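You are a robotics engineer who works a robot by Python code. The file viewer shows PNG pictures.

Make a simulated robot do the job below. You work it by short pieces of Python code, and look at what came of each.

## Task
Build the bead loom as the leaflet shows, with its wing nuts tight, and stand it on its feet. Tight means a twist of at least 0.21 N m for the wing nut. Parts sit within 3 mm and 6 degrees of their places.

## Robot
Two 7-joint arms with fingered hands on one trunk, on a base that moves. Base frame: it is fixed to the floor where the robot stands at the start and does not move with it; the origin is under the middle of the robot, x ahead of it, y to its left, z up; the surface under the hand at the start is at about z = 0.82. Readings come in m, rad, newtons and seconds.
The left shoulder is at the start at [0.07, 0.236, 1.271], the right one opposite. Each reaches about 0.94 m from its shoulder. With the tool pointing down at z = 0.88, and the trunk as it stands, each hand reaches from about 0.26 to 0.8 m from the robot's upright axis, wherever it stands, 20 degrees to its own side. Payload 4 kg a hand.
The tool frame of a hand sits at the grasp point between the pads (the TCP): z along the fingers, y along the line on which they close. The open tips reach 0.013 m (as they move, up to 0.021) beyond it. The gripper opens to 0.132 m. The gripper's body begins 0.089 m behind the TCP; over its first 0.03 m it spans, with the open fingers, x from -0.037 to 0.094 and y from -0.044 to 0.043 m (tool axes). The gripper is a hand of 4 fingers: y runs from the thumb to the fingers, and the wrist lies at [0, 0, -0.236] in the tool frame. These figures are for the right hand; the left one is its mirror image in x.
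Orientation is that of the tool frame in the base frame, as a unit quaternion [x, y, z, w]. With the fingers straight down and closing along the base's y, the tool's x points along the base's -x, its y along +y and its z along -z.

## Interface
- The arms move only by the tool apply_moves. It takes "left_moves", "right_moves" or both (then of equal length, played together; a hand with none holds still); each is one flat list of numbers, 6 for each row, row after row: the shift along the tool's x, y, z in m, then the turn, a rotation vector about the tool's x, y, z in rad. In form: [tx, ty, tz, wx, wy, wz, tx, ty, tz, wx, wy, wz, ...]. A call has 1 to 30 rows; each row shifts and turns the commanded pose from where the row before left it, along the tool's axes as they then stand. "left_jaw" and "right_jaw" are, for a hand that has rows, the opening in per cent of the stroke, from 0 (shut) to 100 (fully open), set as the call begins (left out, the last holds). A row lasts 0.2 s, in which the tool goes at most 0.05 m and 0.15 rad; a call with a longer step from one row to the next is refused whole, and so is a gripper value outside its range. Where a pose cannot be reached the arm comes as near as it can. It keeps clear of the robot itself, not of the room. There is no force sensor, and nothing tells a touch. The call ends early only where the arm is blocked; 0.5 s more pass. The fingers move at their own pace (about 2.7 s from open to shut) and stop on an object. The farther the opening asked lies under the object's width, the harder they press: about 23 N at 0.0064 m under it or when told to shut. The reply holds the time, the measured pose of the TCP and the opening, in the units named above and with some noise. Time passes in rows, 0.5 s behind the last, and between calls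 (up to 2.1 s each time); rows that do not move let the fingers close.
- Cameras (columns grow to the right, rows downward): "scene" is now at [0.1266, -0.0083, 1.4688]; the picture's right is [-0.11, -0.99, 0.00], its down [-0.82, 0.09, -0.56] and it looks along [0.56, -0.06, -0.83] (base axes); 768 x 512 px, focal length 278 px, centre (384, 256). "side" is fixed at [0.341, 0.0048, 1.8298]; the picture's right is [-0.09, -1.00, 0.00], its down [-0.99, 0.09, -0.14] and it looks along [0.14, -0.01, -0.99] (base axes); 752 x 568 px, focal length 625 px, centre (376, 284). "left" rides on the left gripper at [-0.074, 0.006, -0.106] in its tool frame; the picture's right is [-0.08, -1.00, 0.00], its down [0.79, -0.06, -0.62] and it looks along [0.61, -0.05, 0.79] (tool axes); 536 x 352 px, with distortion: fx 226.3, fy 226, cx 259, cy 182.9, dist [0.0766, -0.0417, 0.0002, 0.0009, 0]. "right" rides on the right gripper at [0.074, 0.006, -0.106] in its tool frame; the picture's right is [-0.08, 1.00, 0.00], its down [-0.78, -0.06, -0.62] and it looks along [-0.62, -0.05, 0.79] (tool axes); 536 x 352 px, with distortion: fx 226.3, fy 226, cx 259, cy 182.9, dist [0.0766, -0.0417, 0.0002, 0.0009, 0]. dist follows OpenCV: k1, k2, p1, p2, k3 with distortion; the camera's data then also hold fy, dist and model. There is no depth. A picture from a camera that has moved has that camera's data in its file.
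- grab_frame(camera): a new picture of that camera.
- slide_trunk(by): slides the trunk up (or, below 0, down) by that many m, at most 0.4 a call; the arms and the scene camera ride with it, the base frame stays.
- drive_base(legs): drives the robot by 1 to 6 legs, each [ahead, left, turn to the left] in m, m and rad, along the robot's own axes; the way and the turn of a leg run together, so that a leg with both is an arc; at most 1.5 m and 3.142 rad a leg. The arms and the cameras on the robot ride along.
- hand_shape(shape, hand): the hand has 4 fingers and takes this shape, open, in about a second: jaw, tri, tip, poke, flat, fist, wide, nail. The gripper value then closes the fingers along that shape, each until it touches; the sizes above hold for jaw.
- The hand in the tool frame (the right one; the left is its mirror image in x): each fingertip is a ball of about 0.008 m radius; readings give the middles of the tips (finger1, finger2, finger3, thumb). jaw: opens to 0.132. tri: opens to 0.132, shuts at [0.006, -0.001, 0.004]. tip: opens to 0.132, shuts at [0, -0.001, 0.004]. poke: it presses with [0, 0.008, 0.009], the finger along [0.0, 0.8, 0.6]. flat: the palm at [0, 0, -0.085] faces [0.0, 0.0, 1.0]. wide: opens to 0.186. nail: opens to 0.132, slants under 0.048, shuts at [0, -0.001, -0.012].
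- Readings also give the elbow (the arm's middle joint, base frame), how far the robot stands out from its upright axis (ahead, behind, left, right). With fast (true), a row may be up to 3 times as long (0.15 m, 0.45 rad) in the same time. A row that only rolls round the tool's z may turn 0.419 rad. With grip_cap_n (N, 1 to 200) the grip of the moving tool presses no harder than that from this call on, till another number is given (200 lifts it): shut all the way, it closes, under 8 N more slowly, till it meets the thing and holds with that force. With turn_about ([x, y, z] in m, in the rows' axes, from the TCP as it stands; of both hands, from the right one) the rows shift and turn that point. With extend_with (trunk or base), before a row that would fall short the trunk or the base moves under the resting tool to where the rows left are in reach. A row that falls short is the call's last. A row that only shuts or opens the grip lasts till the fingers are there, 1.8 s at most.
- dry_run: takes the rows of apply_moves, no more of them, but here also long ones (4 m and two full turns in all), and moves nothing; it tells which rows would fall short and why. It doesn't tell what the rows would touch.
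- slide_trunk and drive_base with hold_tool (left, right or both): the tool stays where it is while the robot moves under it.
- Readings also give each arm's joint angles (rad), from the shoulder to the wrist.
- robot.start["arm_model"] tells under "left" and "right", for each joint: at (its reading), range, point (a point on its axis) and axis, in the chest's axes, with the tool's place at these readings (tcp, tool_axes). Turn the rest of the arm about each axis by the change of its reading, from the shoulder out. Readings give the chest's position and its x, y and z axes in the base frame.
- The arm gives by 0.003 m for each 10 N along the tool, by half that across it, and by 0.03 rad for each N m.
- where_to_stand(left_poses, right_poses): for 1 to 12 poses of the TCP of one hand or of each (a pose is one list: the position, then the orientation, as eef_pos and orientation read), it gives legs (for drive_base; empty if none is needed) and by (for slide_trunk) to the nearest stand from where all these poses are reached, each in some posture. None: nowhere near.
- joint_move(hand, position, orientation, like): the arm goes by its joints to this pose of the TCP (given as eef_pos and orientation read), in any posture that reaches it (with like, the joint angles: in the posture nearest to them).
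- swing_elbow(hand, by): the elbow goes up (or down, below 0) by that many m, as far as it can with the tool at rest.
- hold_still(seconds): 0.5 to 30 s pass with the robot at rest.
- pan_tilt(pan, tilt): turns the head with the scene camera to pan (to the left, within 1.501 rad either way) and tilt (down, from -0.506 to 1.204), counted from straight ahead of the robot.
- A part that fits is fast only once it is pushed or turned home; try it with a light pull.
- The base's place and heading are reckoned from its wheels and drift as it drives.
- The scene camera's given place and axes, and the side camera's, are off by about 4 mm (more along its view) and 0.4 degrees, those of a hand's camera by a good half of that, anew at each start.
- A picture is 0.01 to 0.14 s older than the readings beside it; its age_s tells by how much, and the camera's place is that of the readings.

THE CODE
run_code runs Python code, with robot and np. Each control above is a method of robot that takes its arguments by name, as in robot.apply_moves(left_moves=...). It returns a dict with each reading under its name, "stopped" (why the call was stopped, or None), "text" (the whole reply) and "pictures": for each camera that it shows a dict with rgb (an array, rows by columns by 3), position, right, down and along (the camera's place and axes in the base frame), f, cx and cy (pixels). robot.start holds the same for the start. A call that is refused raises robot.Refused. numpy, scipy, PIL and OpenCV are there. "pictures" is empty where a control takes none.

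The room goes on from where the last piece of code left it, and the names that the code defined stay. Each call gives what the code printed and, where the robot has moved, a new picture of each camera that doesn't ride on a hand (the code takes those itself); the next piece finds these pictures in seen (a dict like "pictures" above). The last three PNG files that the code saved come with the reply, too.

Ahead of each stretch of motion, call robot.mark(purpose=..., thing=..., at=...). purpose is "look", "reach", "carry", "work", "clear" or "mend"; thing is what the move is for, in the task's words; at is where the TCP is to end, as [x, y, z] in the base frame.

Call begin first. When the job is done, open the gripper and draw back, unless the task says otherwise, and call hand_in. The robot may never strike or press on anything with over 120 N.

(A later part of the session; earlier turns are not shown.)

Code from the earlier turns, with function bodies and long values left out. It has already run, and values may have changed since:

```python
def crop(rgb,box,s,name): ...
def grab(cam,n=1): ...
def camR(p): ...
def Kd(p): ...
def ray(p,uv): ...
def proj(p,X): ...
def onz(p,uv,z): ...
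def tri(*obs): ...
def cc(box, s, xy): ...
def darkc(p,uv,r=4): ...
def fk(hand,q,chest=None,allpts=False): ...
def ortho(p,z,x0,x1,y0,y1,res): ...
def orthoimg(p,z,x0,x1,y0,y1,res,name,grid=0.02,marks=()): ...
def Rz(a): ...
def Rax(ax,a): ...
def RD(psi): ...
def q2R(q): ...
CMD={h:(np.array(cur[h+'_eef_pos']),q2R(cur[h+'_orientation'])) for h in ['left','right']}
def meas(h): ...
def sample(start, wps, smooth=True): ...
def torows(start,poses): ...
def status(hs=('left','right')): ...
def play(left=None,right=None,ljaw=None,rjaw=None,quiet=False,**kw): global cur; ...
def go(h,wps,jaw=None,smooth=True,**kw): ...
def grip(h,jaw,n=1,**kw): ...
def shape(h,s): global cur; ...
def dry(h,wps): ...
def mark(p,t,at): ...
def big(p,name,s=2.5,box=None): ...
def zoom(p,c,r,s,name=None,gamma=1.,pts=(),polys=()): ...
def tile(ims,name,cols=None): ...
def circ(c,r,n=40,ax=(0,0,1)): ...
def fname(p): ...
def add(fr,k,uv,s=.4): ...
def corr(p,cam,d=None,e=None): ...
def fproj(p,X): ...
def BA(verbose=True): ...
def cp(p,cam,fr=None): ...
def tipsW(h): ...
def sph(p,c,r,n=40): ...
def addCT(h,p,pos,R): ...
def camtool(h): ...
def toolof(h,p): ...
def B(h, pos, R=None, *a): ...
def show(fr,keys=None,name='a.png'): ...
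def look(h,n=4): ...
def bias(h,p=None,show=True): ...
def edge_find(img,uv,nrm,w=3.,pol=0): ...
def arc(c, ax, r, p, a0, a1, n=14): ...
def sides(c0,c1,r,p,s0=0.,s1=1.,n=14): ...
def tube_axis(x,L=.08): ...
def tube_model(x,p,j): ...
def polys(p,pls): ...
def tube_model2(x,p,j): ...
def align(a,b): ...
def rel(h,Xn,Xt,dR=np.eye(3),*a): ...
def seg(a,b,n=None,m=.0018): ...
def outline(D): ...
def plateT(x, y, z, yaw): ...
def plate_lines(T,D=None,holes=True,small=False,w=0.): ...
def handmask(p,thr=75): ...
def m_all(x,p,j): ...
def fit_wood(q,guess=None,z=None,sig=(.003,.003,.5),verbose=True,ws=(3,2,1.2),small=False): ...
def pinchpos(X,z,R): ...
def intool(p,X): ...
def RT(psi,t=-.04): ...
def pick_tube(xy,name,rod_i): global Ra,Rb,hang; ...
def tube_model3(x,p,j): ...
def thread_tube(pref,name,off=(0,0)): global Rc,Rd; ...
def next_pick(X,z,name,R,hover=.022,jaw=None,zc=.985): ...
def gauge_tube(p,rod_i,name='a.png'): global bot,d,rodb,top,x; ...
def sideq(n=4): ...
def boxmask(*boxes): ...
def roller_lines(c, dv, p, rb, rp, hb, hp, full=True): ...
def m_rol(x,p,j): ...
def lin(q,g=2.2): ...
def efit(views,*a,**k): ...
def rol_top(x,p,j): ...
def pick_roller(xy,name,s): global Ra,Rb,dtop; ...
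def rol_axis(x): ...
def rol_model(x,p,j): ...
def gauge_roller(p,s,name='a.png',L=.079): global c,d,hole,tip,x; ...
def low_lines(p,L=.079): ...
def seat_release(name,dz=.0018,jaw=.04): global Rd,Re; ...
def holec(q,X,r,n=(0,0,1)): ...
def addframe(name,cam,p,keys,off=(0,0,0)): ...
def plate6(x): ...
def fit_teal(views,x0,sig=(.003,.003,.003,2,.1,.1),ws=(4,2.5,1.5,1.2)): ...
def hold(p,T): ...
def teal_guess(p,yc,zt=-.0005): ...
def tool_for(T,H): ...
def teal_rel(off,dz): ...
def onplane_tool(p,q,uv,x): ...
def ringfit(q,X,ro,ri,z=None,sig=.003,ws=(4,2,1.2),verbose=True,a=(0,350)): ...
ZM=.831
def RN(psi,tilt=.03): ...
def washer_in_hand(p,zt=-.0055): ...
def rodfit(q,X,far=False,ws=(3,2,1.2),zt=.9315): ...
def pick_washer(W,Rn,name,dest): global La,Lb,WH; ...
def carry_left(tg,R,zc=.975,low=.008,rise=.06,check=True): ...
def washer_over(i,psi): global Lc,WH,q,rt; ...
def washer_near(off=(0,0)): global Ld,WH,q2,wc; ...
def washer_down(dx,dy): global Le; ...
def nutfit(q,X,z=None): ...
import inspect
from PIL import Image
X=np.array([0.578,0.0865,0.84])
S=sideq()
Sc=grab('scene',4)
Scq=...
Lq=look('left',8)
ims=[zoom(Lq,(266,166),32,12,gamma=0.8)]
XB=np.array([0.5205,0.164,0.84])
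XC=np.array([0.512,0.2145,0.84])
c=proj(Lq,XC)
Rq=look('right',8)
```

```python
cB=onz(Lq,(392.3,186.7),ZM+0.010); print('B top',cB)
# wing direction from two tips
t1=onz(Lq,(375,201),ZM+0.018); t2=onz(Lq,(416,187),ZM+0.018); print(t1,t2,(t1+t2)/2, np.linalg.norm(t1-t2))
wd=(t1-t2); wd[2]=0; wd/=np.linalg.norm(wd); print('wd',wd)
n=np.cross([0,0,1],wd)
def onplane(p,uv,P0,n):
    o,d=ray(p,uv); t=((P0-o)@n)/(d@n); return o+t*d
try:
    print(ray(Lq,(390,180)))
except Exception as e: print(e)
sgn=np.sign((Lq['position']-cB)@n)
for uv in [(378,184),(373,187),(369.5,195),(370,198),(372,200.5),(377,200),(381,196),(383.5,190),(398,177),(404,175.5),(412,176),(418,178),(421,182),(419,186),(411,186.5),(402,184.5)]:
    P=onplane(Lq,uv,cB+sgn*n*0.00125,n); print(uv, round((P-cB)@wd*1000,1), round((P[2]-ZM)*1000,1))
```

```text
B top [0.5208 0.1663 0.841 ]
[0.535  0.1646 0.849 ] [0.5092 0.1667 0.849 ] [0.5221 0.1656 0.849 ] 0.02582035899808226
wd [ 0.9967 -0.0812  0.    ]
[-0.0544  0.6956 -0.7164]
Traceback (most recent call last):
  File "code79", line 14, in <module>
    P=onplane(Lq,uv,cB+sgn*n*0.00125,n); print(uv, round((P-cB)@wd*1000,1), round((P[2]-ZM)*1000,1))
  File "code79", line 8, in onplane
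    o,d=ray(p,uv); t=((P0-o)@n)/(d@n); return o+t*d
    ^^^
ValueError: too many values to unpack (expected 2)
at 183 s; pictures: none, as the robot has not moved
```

```python
def onplane(p,uv,P0,n):
    o=np.array(p['position']); d=ray(p,uv); t=((P0-o)@n)/(d@n); return o+t*d
for uv in [(378,184),(373,187),(369.5,195),(370,198),(372,200.5),(377,200),(381,196),(383.5,190),(398,177),(404,175.5),(412,176),(418,178),(421,182),(419,186),(411,186.5),(402,184.5)]:
    P=onplane(Lq,uv,cB+sgn*n*0.00125,n); print(uv, round((P-cB)@wd*1000,1), round((P[2]-ZM)*1000,1))
for uv in [(383.5,188.5),(401,184.5),(378,181),(390,172.5)]:
    P=onplane(Lq,uv,cB,n); print('hub',uv, round((P-cB)@wd*1000,1), round((P[2]-ZM)*1000,1))
```

```text
(378, 184) 7.1 3.7
(373, 187) 11.0 4.9
(369.5, 195) 15.7 11.4
(370, 198) 16.3 14.4
(372, 200.5) 15.9 17.3
(377, 200) 12.9 18.4
(381, 196) 9.4 16.1
(383.5, 190) 6.1 11.4
(398, 177) -6.3 4.1
(404, 175.5) -10.0 4.7
(412, 176) -13.7 7.9
(418, 178) -15.7 11.6
(421, 182) -15.5 15.9
(419, 186) -13.1 18.7
(411, 186.5) -9.2 16.8
(402, 184.5) -5.6 12.3
hub (383.5, 188.5) 5.4 8.8
hub (401, 184.5) -5.3 10.8
hub (378, 181) 5.9 -0.6
hub (390, 172.5) -4.1 -4.7
at 183 s; pictures: none, as the robot has not moved
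```

```python
WO=np.array([(6.2,3.8),(10.5,4.8),(13.7,7.9),(15.7,11.5),(16.2,14.5),(15.7,17),(13,18.5),(9.3,16.4),(5.6,11)])*1e-3
def nut_lines(base,Rn):
    # Rn columns: wing dir, normal, up
    pls=[]
    for s in (1,-1):
        for t in (0.00125,-0.00125):
            pls.append(np.array([base+Rn@np.array([s*r,t,z]) for r,z in WO]))
    a=np.linspace(0,2*np.pi,30)
    for r,z in ((0.0065,0),(0.0055,0.010),(0.0036,0.010)):
        pls.append(np.array([base+Rn@np.array([r*np.cos(k),r*np.sin(k),z]) for k in a]))
    return pls
from scipy.spatial.transform import Rotation as Rot
def nut_in_tool(q,top,roll,yaw=0,pitch=0):
    pt,Rt=q['tool']
    R0=np.array([[1,0,0],[0,-1,0],[0,0,-1.]]).T
    Rn=Rot.from_euler('z',yaw,degrees=True).as_matrix()@Rot.from_euler('y',pitch,degrees=True).as_matrix()@Rot.from_euler('x',roll,degrees=True).as_matrix()@R0
    base=np.array(top)-Rn[:,2]*0.010
    return nut_lines(pt+Rt@base,Rt@Rn),Rn,base
ims=[]
for top,roll,yaw in [((0,0.0,0.009),30,0),((0,0.0,0.009),45,0),((0,0.0,0.009),60,0),((0,-0.001,0.012),20,10)]:
    pls,Rn,base=nut_in_tool(Lq,top,roll,yaw); print(Rn[:,2],base)
    ims.append(zoom(Lq,(266,166),32,12,gamma=0.8,polys=polys(Lq,pls)))
tile(ims,'/tmp/a.png',2)
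```

```text
[ 0.     0.5   -0.866] [ 0.     -0.005   0.0177]
[ 0.      0.7071 -0.7071] [ 0.     -0.0071  0.0161]
[ 0.     0.866 -0.5  ] [ 0.     -0.0087  0.014 ]
[-0.0594  0.3368 -0.9397] [ 0.0006 -0.0044  0.0214]
at 183 s; pictures: a.png
```

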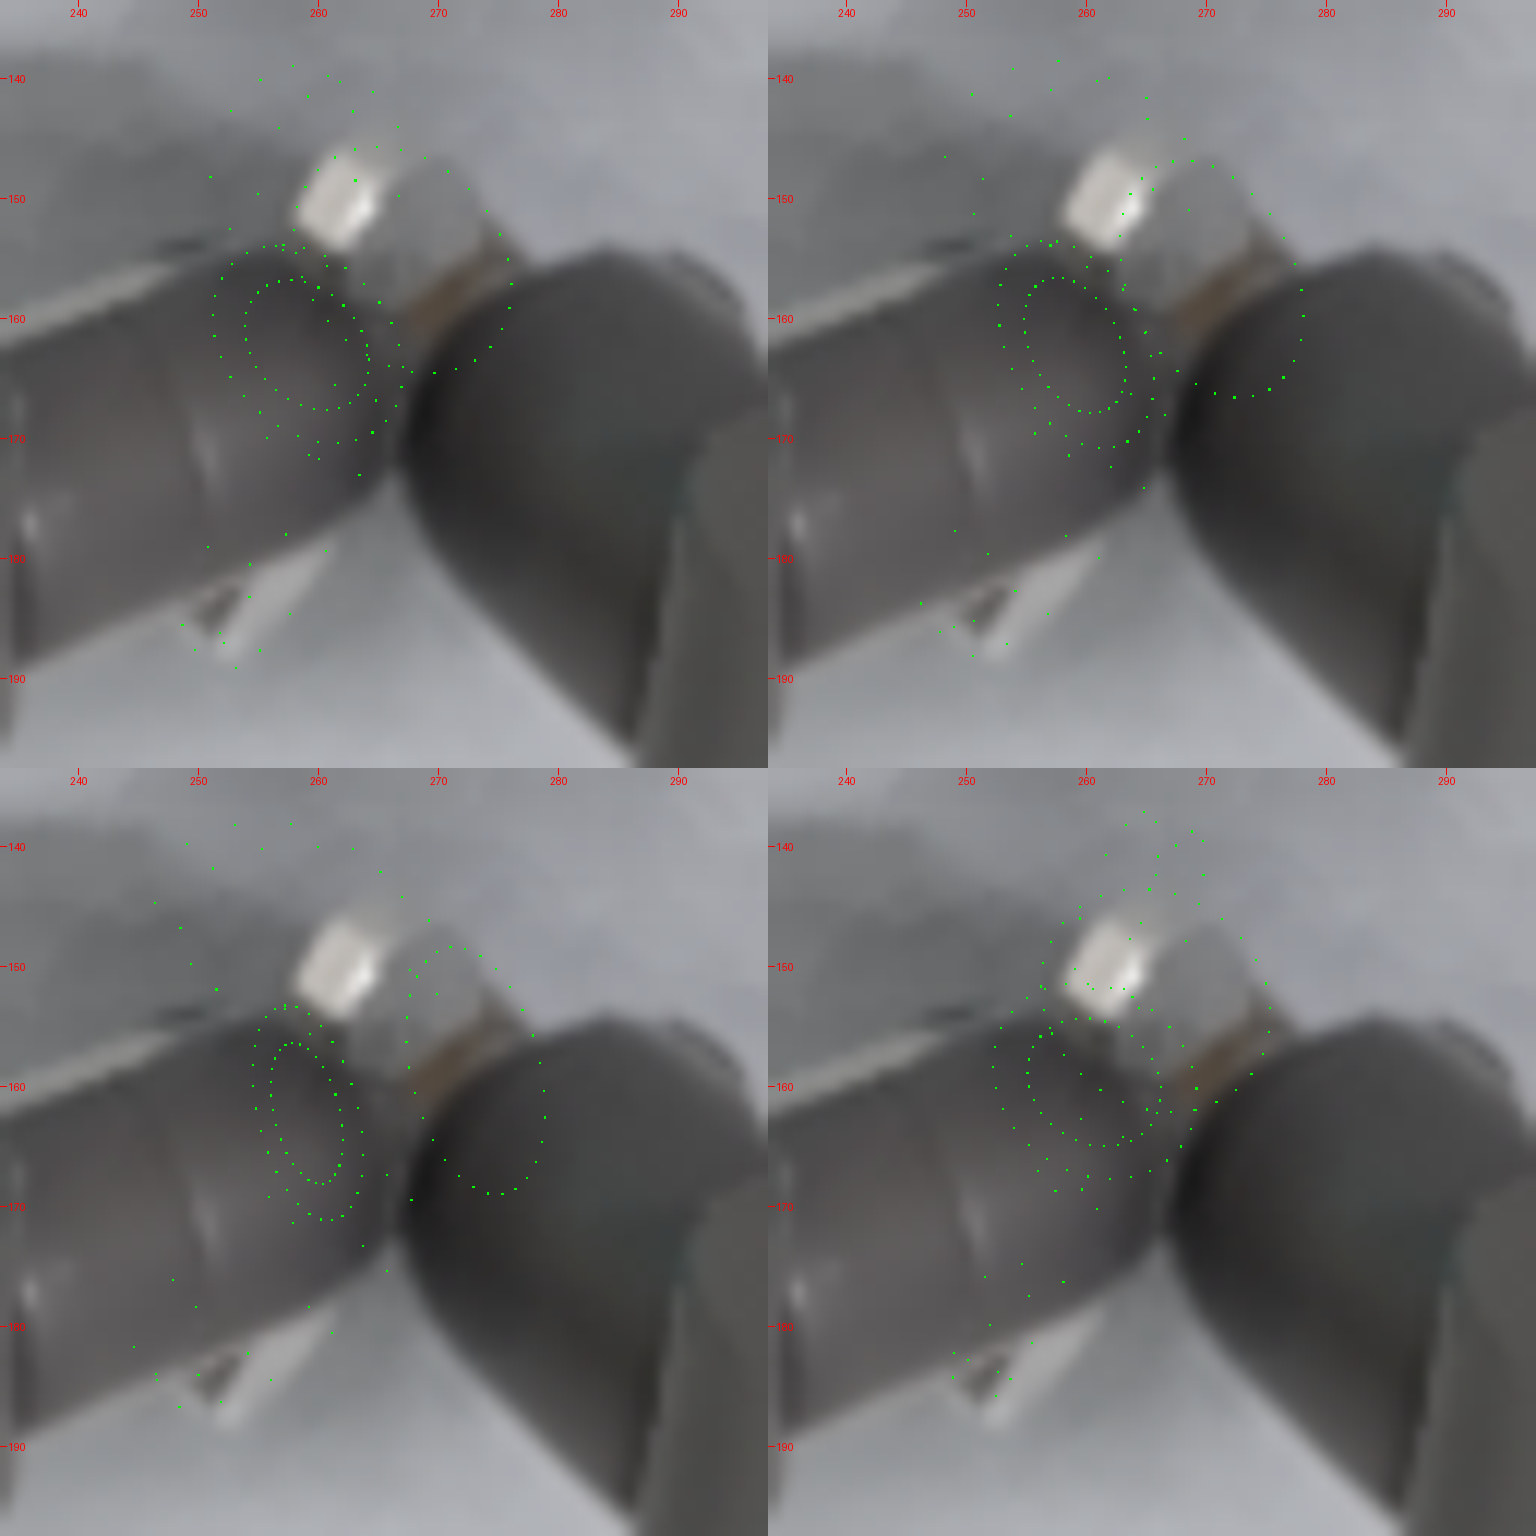

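```python
from scipy.optimize import least_squares
pt,Rt=Lq['tool']
def nutp(x):
    pls,Rn,base=nut_in_tool(Lq,x[:3]*1e-3,x[3],x[4],x[5]); return pls,Rn,base
def res(x):
    pls,Rn,base=nutp(x)
    W=lambda r,t,z: proj(Lq,pt+Rt@(base+Rn@(np.array([r,t,z])*1e-3)))
    out=[]
    out+=list(W(-12.5,0,18.3)-(261.5,150.3))
    out+=list(W(15.7,1.25,17)-(252.5,188.5))
    out+=list((W(13,0,18.5)-(251,184.5))*0.7)
    e=np.array([W(r*1e3,1.25,z*1e3) for r,z in WO[:6]])
    ee=np.concatenate([np.linspace(e[i],e[i+1],20) for i in range(5)])
    for p in [(261,179.5),(257,184)]: out.append(np.min(np.linalg.norm(ee-p,axis=1)))
    cc=np.array([W(6.5*np.cos(a),6.5*np.sin(a),0) for a in np.linspace(0,2*np.pi,300)])
    for p in [(270,146.7),(273.7,151),(277,156)]: out.append(np.min(np.linalg.norm(cc-p,axis=1)))
    out.append((x[2]-10)/5)
    return np.array(out)
for x0 in ([0,-1,12,20,10,0],[0,0,9,40,10,0]):
    r=least_squares(res,x0); print(r.x.round(1),np.round(r.fun,1)); 
pls,Rn,base=nutp(r.x); print(Rn,base, 'world up',Rt@Rn[:,2], 'base w',pt+Rt@base)
dens=[np.concatenate([np.linspace(p[i],p[i+1],6) for i in range(len(p)-1)]) for p in pls]
zoom(Lq,(266,166),32,14,'/tmp/a.png',gamma=0.8,polys=polys(Lq,dens))
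```

```text
[ 1.9 -1.9 11.7 25.9  9.3  0.6] [-0.3 -0.1  0.5 -0.1  0.1  0.6  1.1  0.1  0.9  0.9  0.4  0.3]
[ 1.7 -1.9 11.3 25.8  9.4  0.8] [-0.2 -0.2  0.4  0.   0.1  0.7  1.1  0.1  1.   0.8  0.4  0.3]
[[ 0.9866  0.1406 -0.0831]
 [ 0.1627 -0.889   0.4281]
 [-0.0137 -0.4358 -0.8999]] [ 0.0026 -0.0062  0.0203] world up [ 0.235  -0.3157  0.9193] base w [0.5762 0.0917 0.8475]
at 183 s; pictures: a.png
```

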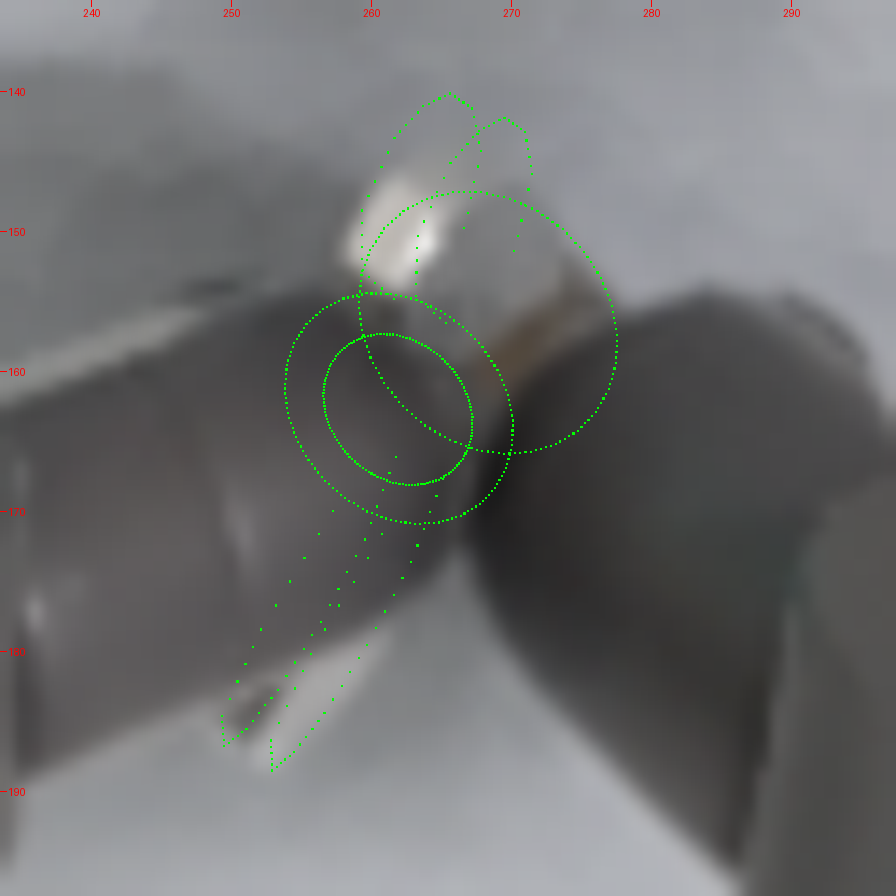

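```python
p0,R0=CMD['left']
tg=p0+np.array([0.036,0.020,-0.0155])
mark('mend','wing nut',tg)
r=go('left',[(p0+np.array([0.036,0.019,-0.008]),None,0.009),(tg,None,0.003)],smooth=False)
L44=look('left',4)
big(L44,'/tmp/a.png',2)
zoom(L44,(266,166),32,14,'/tmp/b.png',gamma=0.8)
print(L44['tool'][0],L44['tips'])
```

```text
left t=184.6 pos [0.6148 0.1042 0.8527] err mm [ 0.8 -0.2  0. ] rot mrad [ 3.3  1.5 -1.5] open 0.0016 q [1.682, 0.239, -2.159, 1.293, -1.005, 0.232, 1.953]
[0.6147 0.1053 0.8525] [[-0.023   0.0785  0.0041]
 [ 0.0005  0.0059  0.0053]
 [ 0.0228  0.0784  0.0036]
 [-0.0008 -0.012   0.0036]]
at 185 s; pictures: scene, side, a.png, b.png
```

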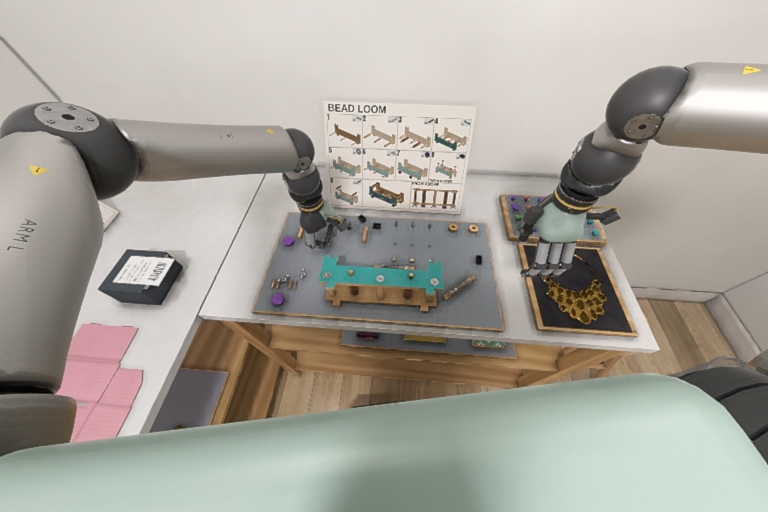

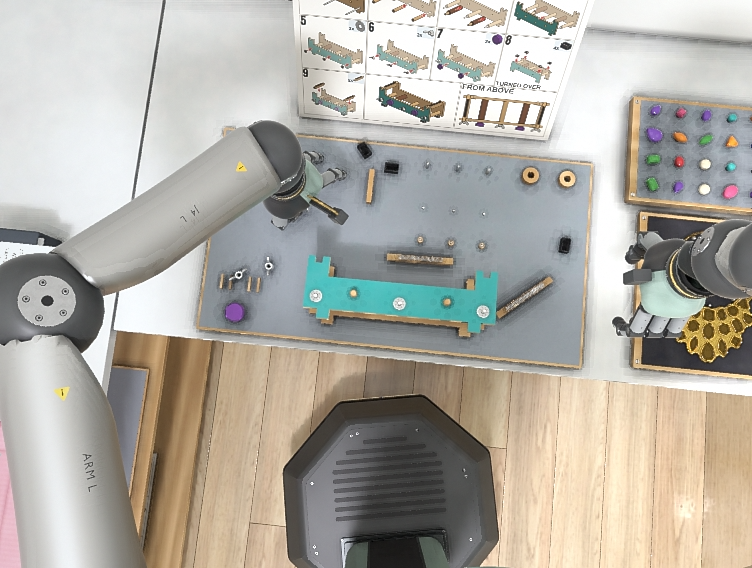

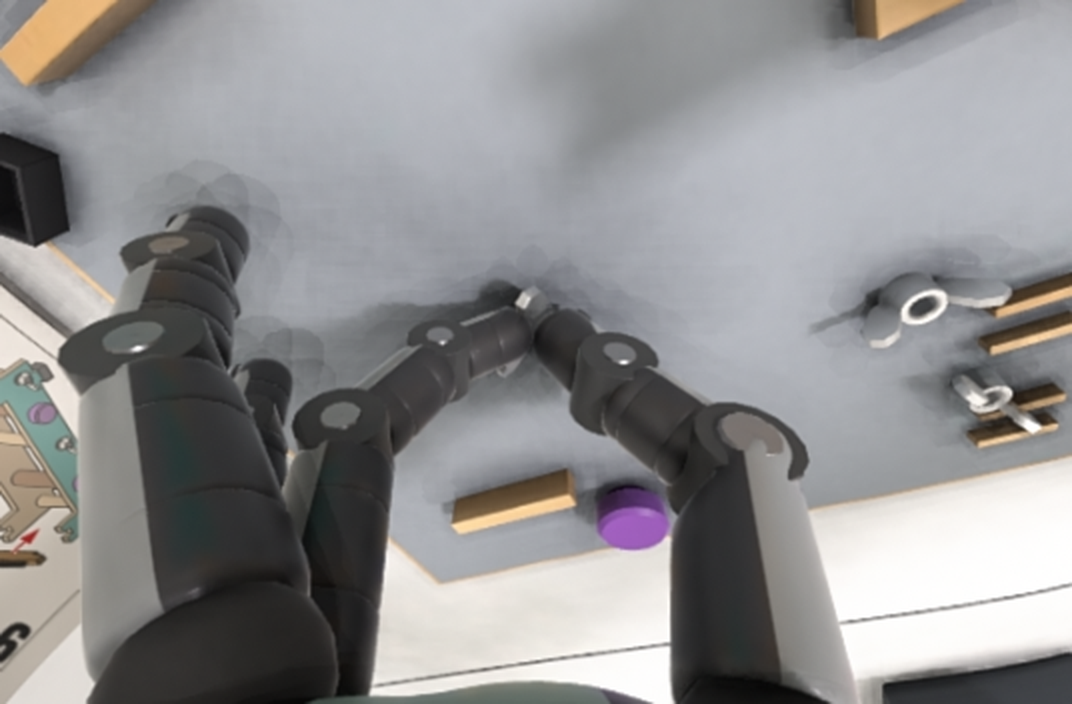

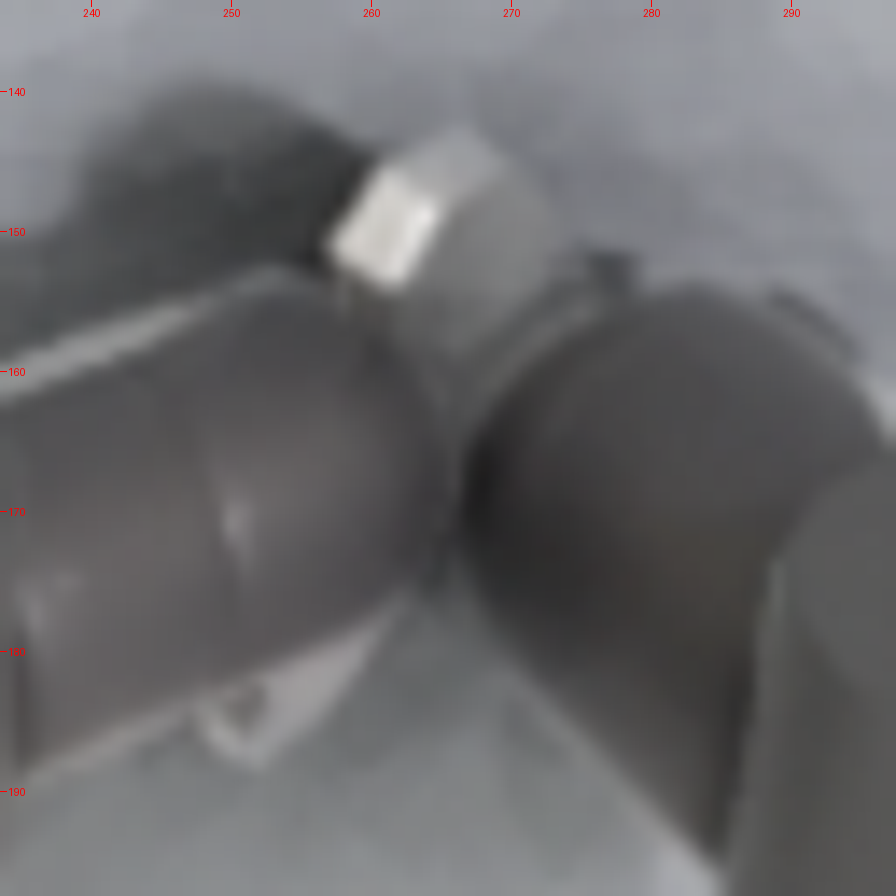

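```python
r=grip('left',0.046)
p0,R0=CMD['left']
nb=L44['tool'][0]+L44['tool'][1]@np.array([0.0023,-0.004,0.02])
tg=np.array([nb[0],nb[1]-0.001,0.866])
mark('mend','wing nut',tg)
r=go('left',[(p0+np.array([0,0,0.010]),RN(222,0.04),0.01),(tg,RN(130,0.02),0.02,0.3)])
L45=look('left',4)
big(L45,'/tmp/a.png',2)
zoom(L45,proj(L45,[nb[0],nb[1],0.841]),45,10,'/tmp/b.png',gamma=0.8)
print(L45['tool'][0],L45['tips'])
```

```text
left t=186.3 pos [0.6147 0.1042 0.8528] err mm [ 0.7 -0.2  0.1] rot mrad [1.5 0.7 0.3] open 0.0467 q [1.682, 0.239, -2.159, 1.293, -1.005, 0.232, 1.953]
Traceback (most recent call last):
  File "code84", line 7, in <module>
    r=go('left',[(p0+np.array([0,0,0.010]),RN(222,0.04),0.01),(tg,RN(130,0.02),0.02,0.3)])
  File "code6", line 57, in go
    return play(**{h:s,h[0]+'jaw':jaw},**kw)
  File "code6", line 48, in play
    r=robot.apply_moves(**a); cur=r
Refused: row 1 steps farther than a row can; nothing moved
at 186 s; pictures: scene, side
```

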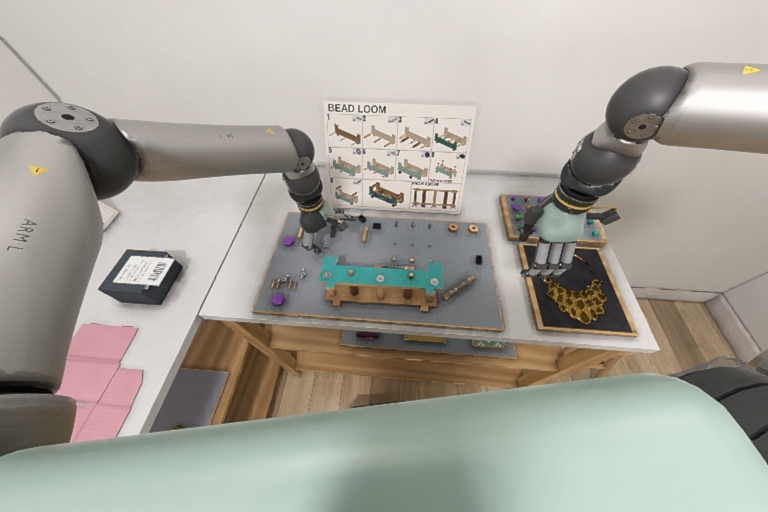

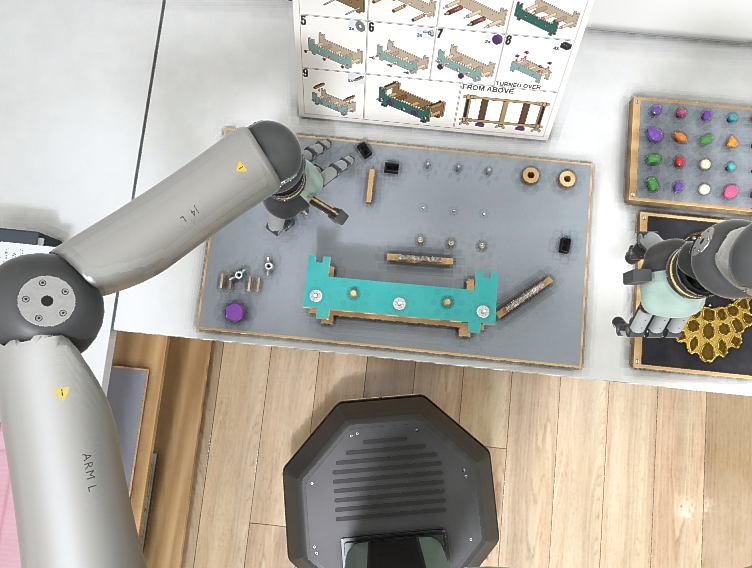

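```python
L45=look('left',4)
big(L45,'/tmp/a.png',2)
zoom(L45,proj(L45,[nb[0],nb[1],0.841]),45,10,'/tmp/b.png',gamma=0.8)
print(L45['tool'][0],L45['tips'],nb)
```

```text
[0.6147 0.1052 0.8526] [[-0.0231  0.1026 -0.0123]
 [-0.0003  0.0299  0.0043]
 [ 0.0232  0.1019 -0.0115]
 [ 0.     -0.0333  0.0041]] [0.6139 0.1091 0.8324]
at 186 s; pictures: a.png, b.png
```

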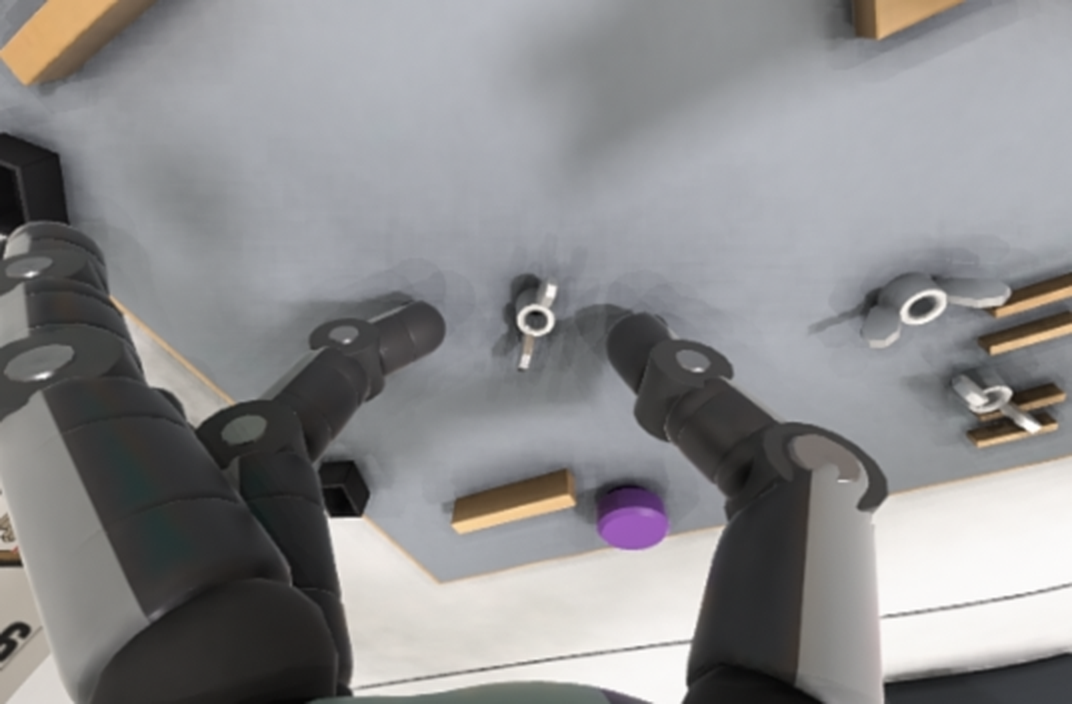

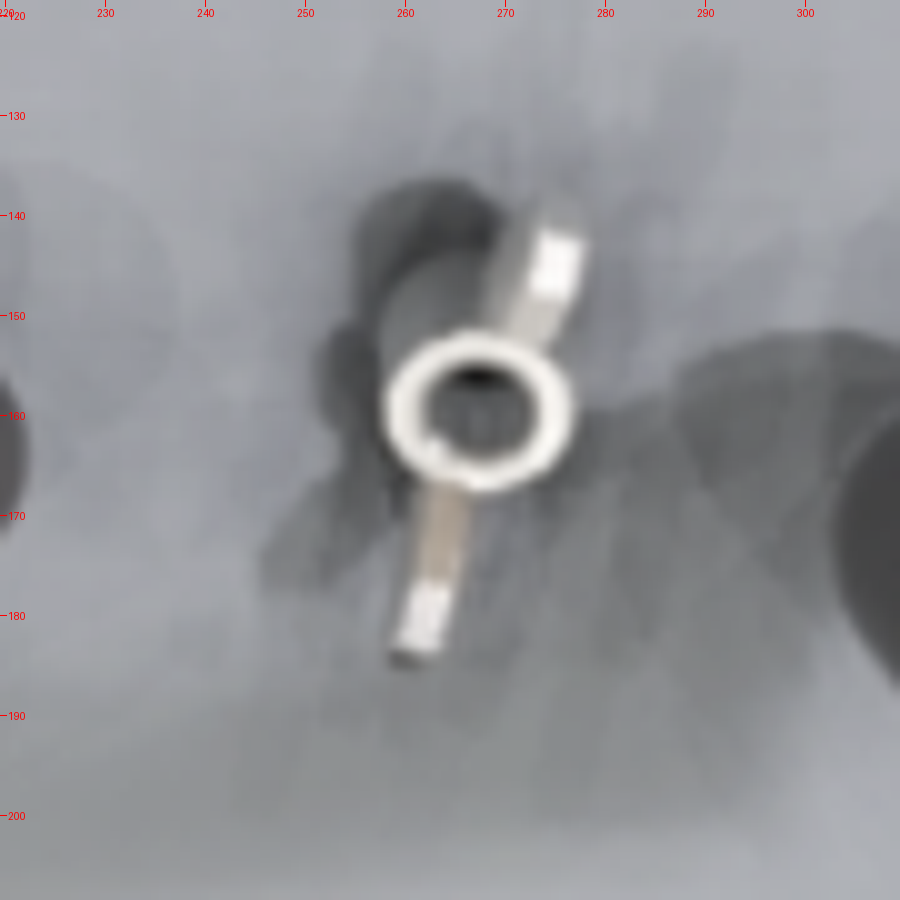

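```python
X0=onz(L45,(267.3,159.6),ZM+0.010)
try:
    f=nutfit(L45,X0); print('fit',f)
except Exception as e: print('err',e)
a=onz(L45,(275.3,145),ZM+0.0177); b=onz(L45,(262,180.3),ZM+0.0177)
wa=np.degrees(np.arctan2(*(b-a)[[1,0]])); print(X0,(a+b)/2,np.linalg.norm(a-b),wa)
NA=X0.copy()
psi=wa+90
p0,R0=CMD['left']
bias('left',L45)
R1=RN(psi,0.0)
tg=np.array([NA[0],NA[1],0.864])-R1@np.array([0,-0.0017,0])
mark('mend','wing nut',tg)
r=go('left',[(p0+np.array([0,0,0.009]),RN(222,0.04),0.01,0.13),B('left',tg,R1,0.02,0.14)])
L46=look('left',4)
big(L46,'/tmp/a.png',2)
zoom(L46,proj(L46,NA),55,8,'/tmp/b.png',gamma=0.8)
print(L46['tool'][0],L46['tips'])
```

```text
efit [0.6108 0.1077 0.0055 0.0038] sd [0.05 0.05 0.05 0.06] rms px 0.12
fit (array([0.6108, 0.1077, 0.841 ]), array([0.0055, 0.0038]))
[0.6108 0.1076 0.841 ] [0.6091 0.1063 0.8487] 0.0252813004065704 37.312317330706335
left tool [0.6147 0.1052 0.8526] bias mm [ 0.66  0.76 -0.09] mrad [ 2.3  1.4 -0.4] cam-eef [ 0.3  1.2 -0.4]
left t=189.5 pos [0.6102 0.1057 0.8634] err mm [ 1.4 -0.1 -0.7] rot mrad [-2.4 -2.  -5.2] open 0.0459 q [1.716, 0.209, -2.187, 1.286, -1.031, 0.29, 0.192]
[0.6101 0.1061 0.8638] [[-0.0231  0.1026 -0.0123]
 [ 0.0002  0.0305  0.0053]
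 [ 0.0231  0.1033 -0.0125]
 [ 0.     -0.0333  0.0041]]
at 190 s; pictures: scene, side, a.png, b.png
```

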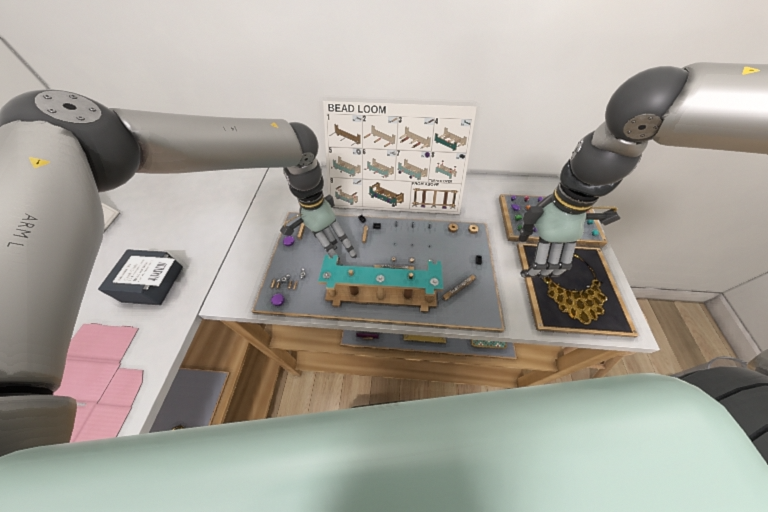

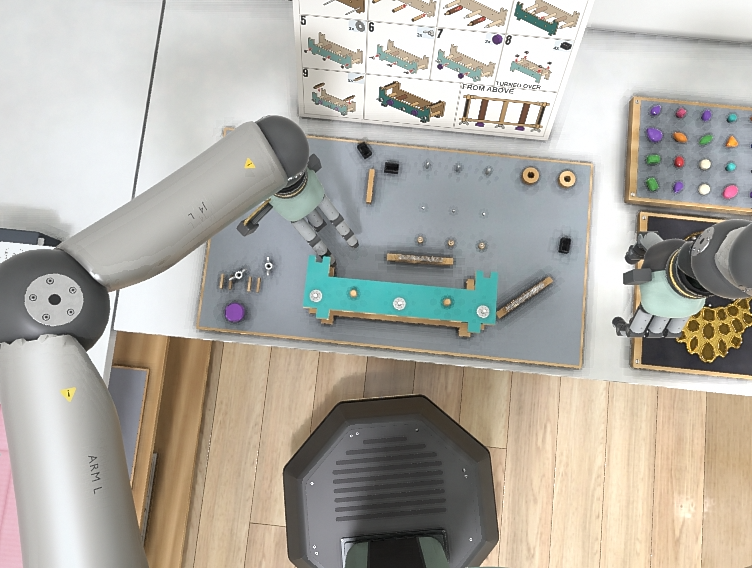

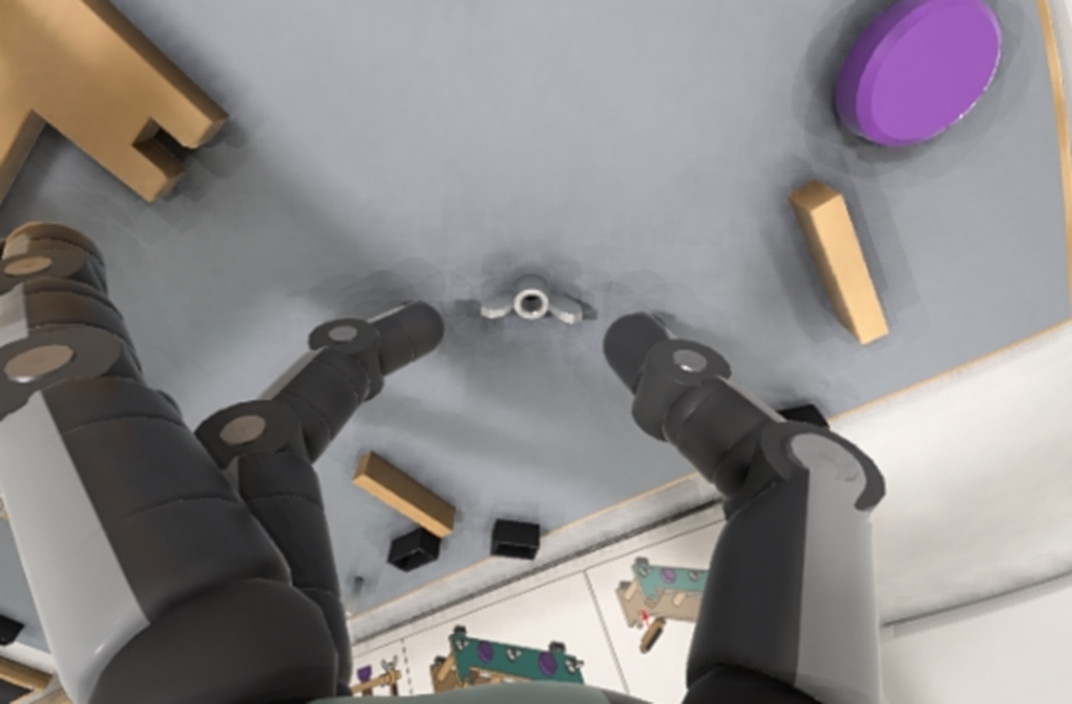

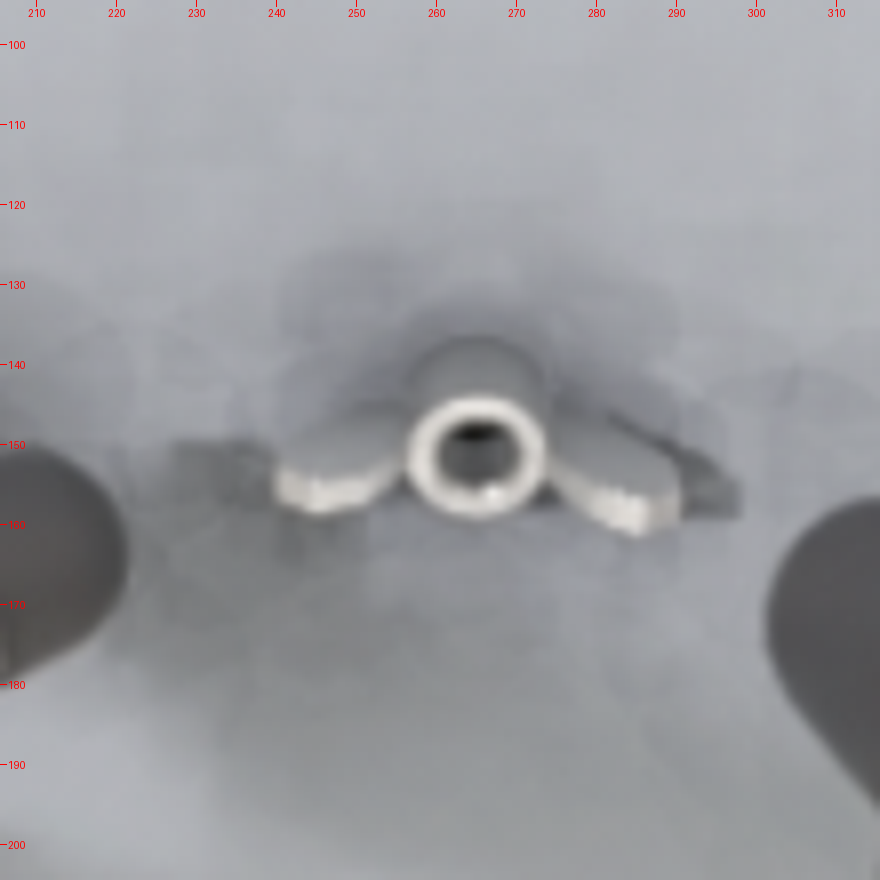

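```python
f=nutfit(L46,NA); 
print('tri',tri((L45,(267.3,159.6)),(L46,proj(L46,f[0]))))
print('in tool',intool(L46,f[0]))
a=onz(L46,(245.5,156),ZM+0.018); b=onz(L46,(284.5,158.6),ZM+0.018)
print(intool(L46,a),intool(L46,b),np.degrees(np.arctan2(*(b-a)[[1,0]])))
e1=onplane(L46,(239.7,155),f[0],L46['tool'][1][:,0]); e2=onplane(L46,(290.7,157),f[0],L46['tool'][1][:,0]); print(e1,e2,np.linalg.norm(e1-e2))
S2=sideq()
ims=[zoom(S,(330,280),45,8),zoom(S2,(330,280),45,8)]
tile(ims,'/tmp/a.png',2)
```

```text
efit [0.6137 0.1082 0.0055 0.0036] sd [0.06 0.06 0.05 0.07] rms px 0.14
tri (array([0.6124, 0.1081, 0.8404]), [array([-1.6,  1.4]), array([-1.6, -1.5])])
in tool [ 0.0004 -0.0041  0.0228]
[-0.0002  0.0084  0.0148] [-0.0001 -0.016   0.0148] 37.01477069564379
[0.6008 0.0985 0.8473] [0.6266 0.118  0.8457] 0.03241275991908912
at 190 s; pictures: a.png
```

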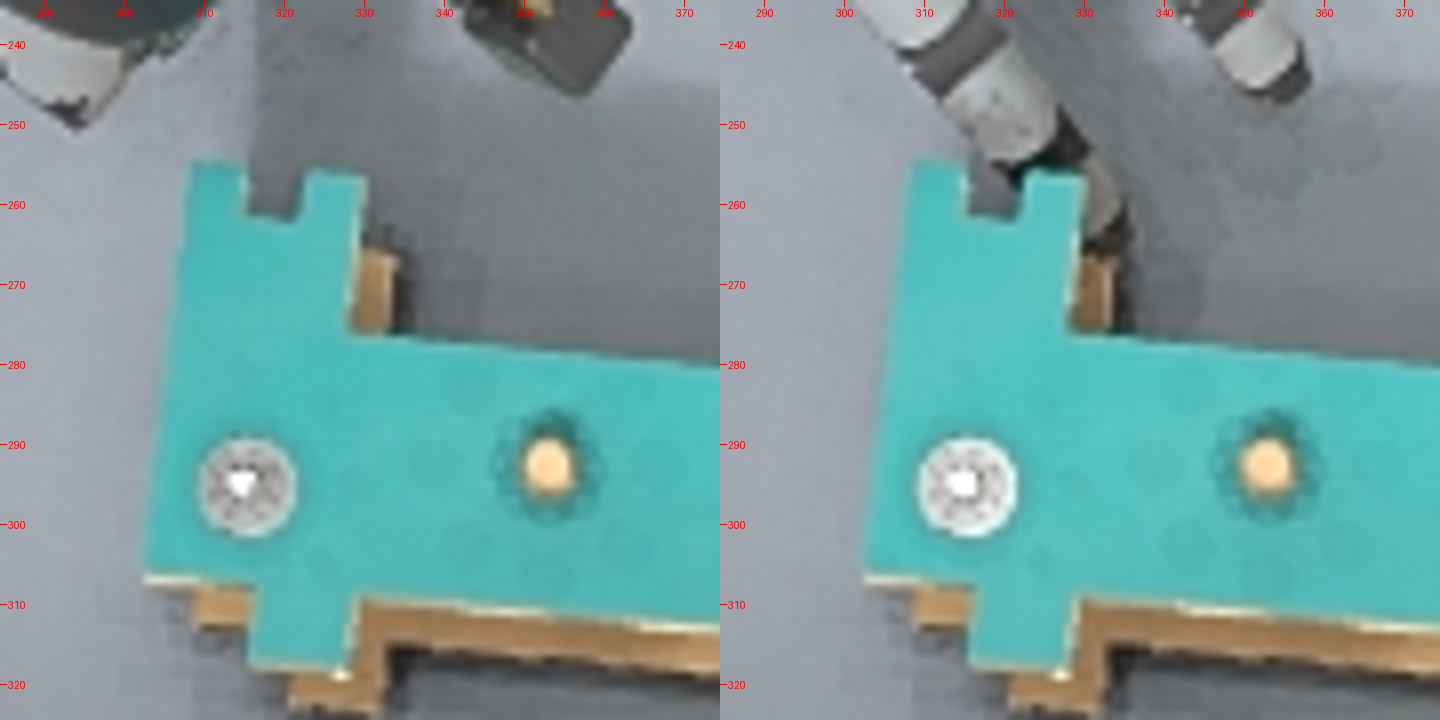

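```python
pt,Rt=L46['tool']
def ball_poly(q,X,r):
    d=X-np.array(q['position']); return circ(X,r,60,d/np.linalg.norm(d))
pls=[ball_poly(L46,pt+Rt@L46['tips'][1],0.008),ball_poly(L46,pt+Rt@L46['tips'][3],0.0088)]
zoom(L46,(262,166),75,8,'/tmp/a.png',gamma=0.8,polys=polys(L46,pls))
print(Rt.T@(np.array(L46['position'])-pt), Rt.T@np.array(L46['along']), Rt.T@np.array(L46['right']))
print(Rt.T@(np.array(L46['raw']['position'])-pt) if isinstance(L46['raw'],dict) else type(L46['raw']))
```

```text
[-0.074   0.0057 -0.106 ] [ 0.6146 -0.0472  0.7875] [-0.0769 -0.997   0.0002]
<class 'tuple'>
at 190 s; pictures: a.png
```

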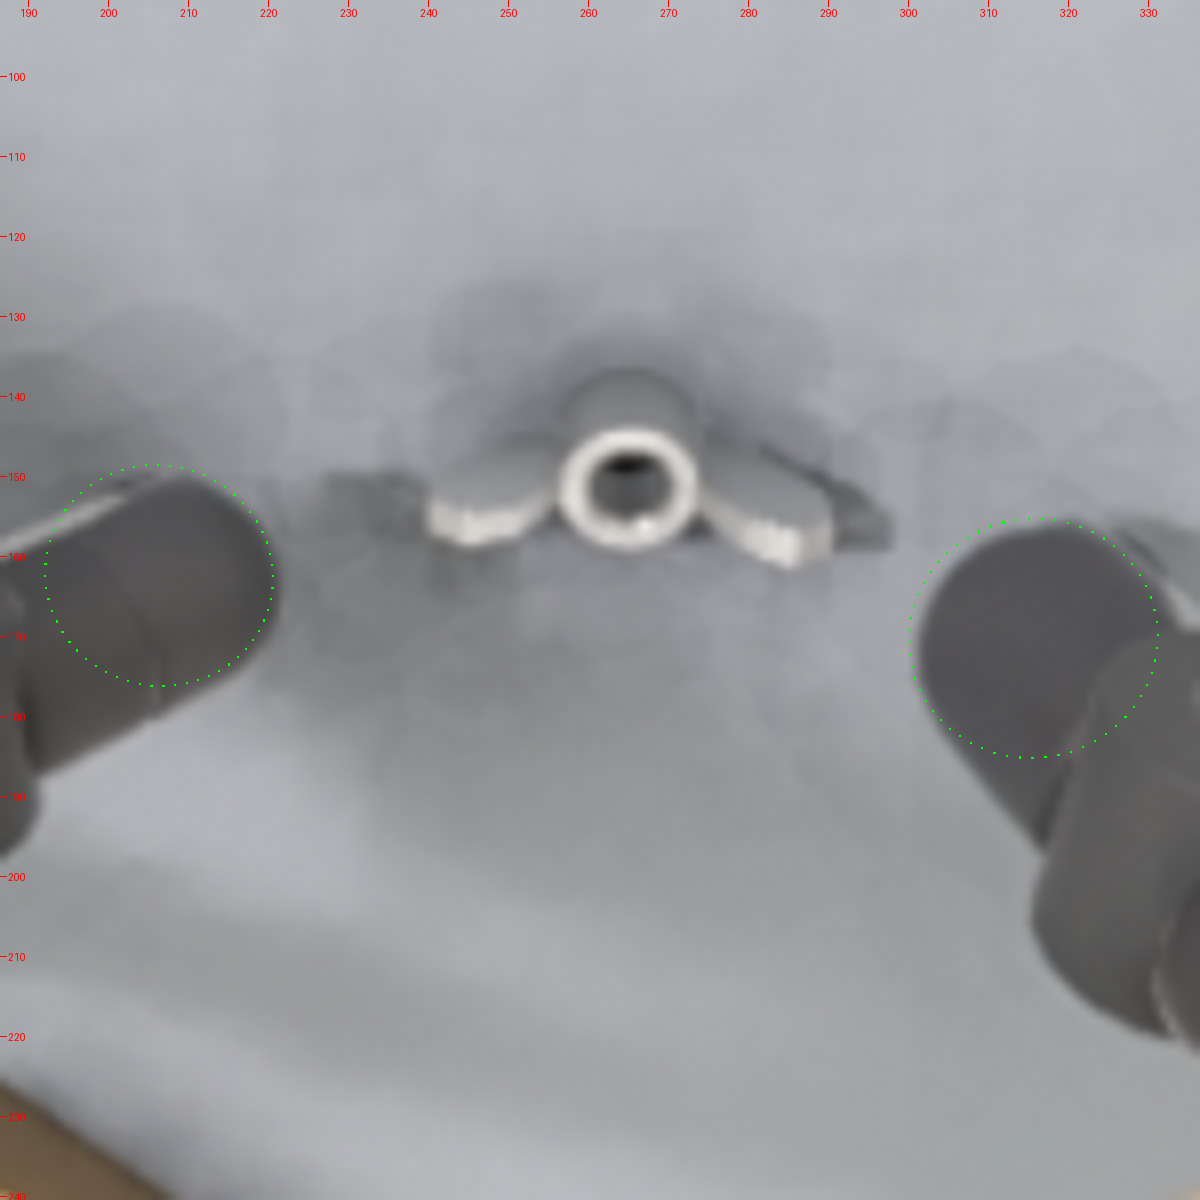

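```python
pt,Rt=L46['tool']
p0,R0=CMD['left']
d=Rt@np.array([0.0002,-0.0025,0])+np.array([0,0,0.848-pt[2]])
mark('reach','wing nut',p0+d)
r=go('left',[(p0+d,None,0.005)],jaw=0.042)
L47=look('left',3)
f=nutfit(L47,NA+[0.002,0,0]); print(intool(L47,f[0]),L47['tool'][0],L47['tips'])
zoom(L47,(262,166),75,6,'/tmp/a.png',gamma=0.8)
```

```text
left t=190.9 pos [0.6111 0.1068 0.8484] err mm [ 0.2 -0.3  0.1] rot mrad [-2.4 -2.  -2.6] open 0.0423 q [1.684, 0.201, -2.197, 1.253, -1.012, 0.281, 0.18]
efit [0.6131 0.1079 0.0055 0.0036] sd [0.06 0.06 0.05 0.06] rms px 0.15
[ 0.0006 -0.0015  0.007 ] [0.6116 0.1075 0.848 ] [[-0.0226  0.103  -0.0122]
 [-0.0001  0.0294  0.005 ]
 [ 0.0232  0.1029 -0.0125]
 [ 0.0004 -0.0299  0.0034]]
at 191 s; pictures: scene, side, a.png
```

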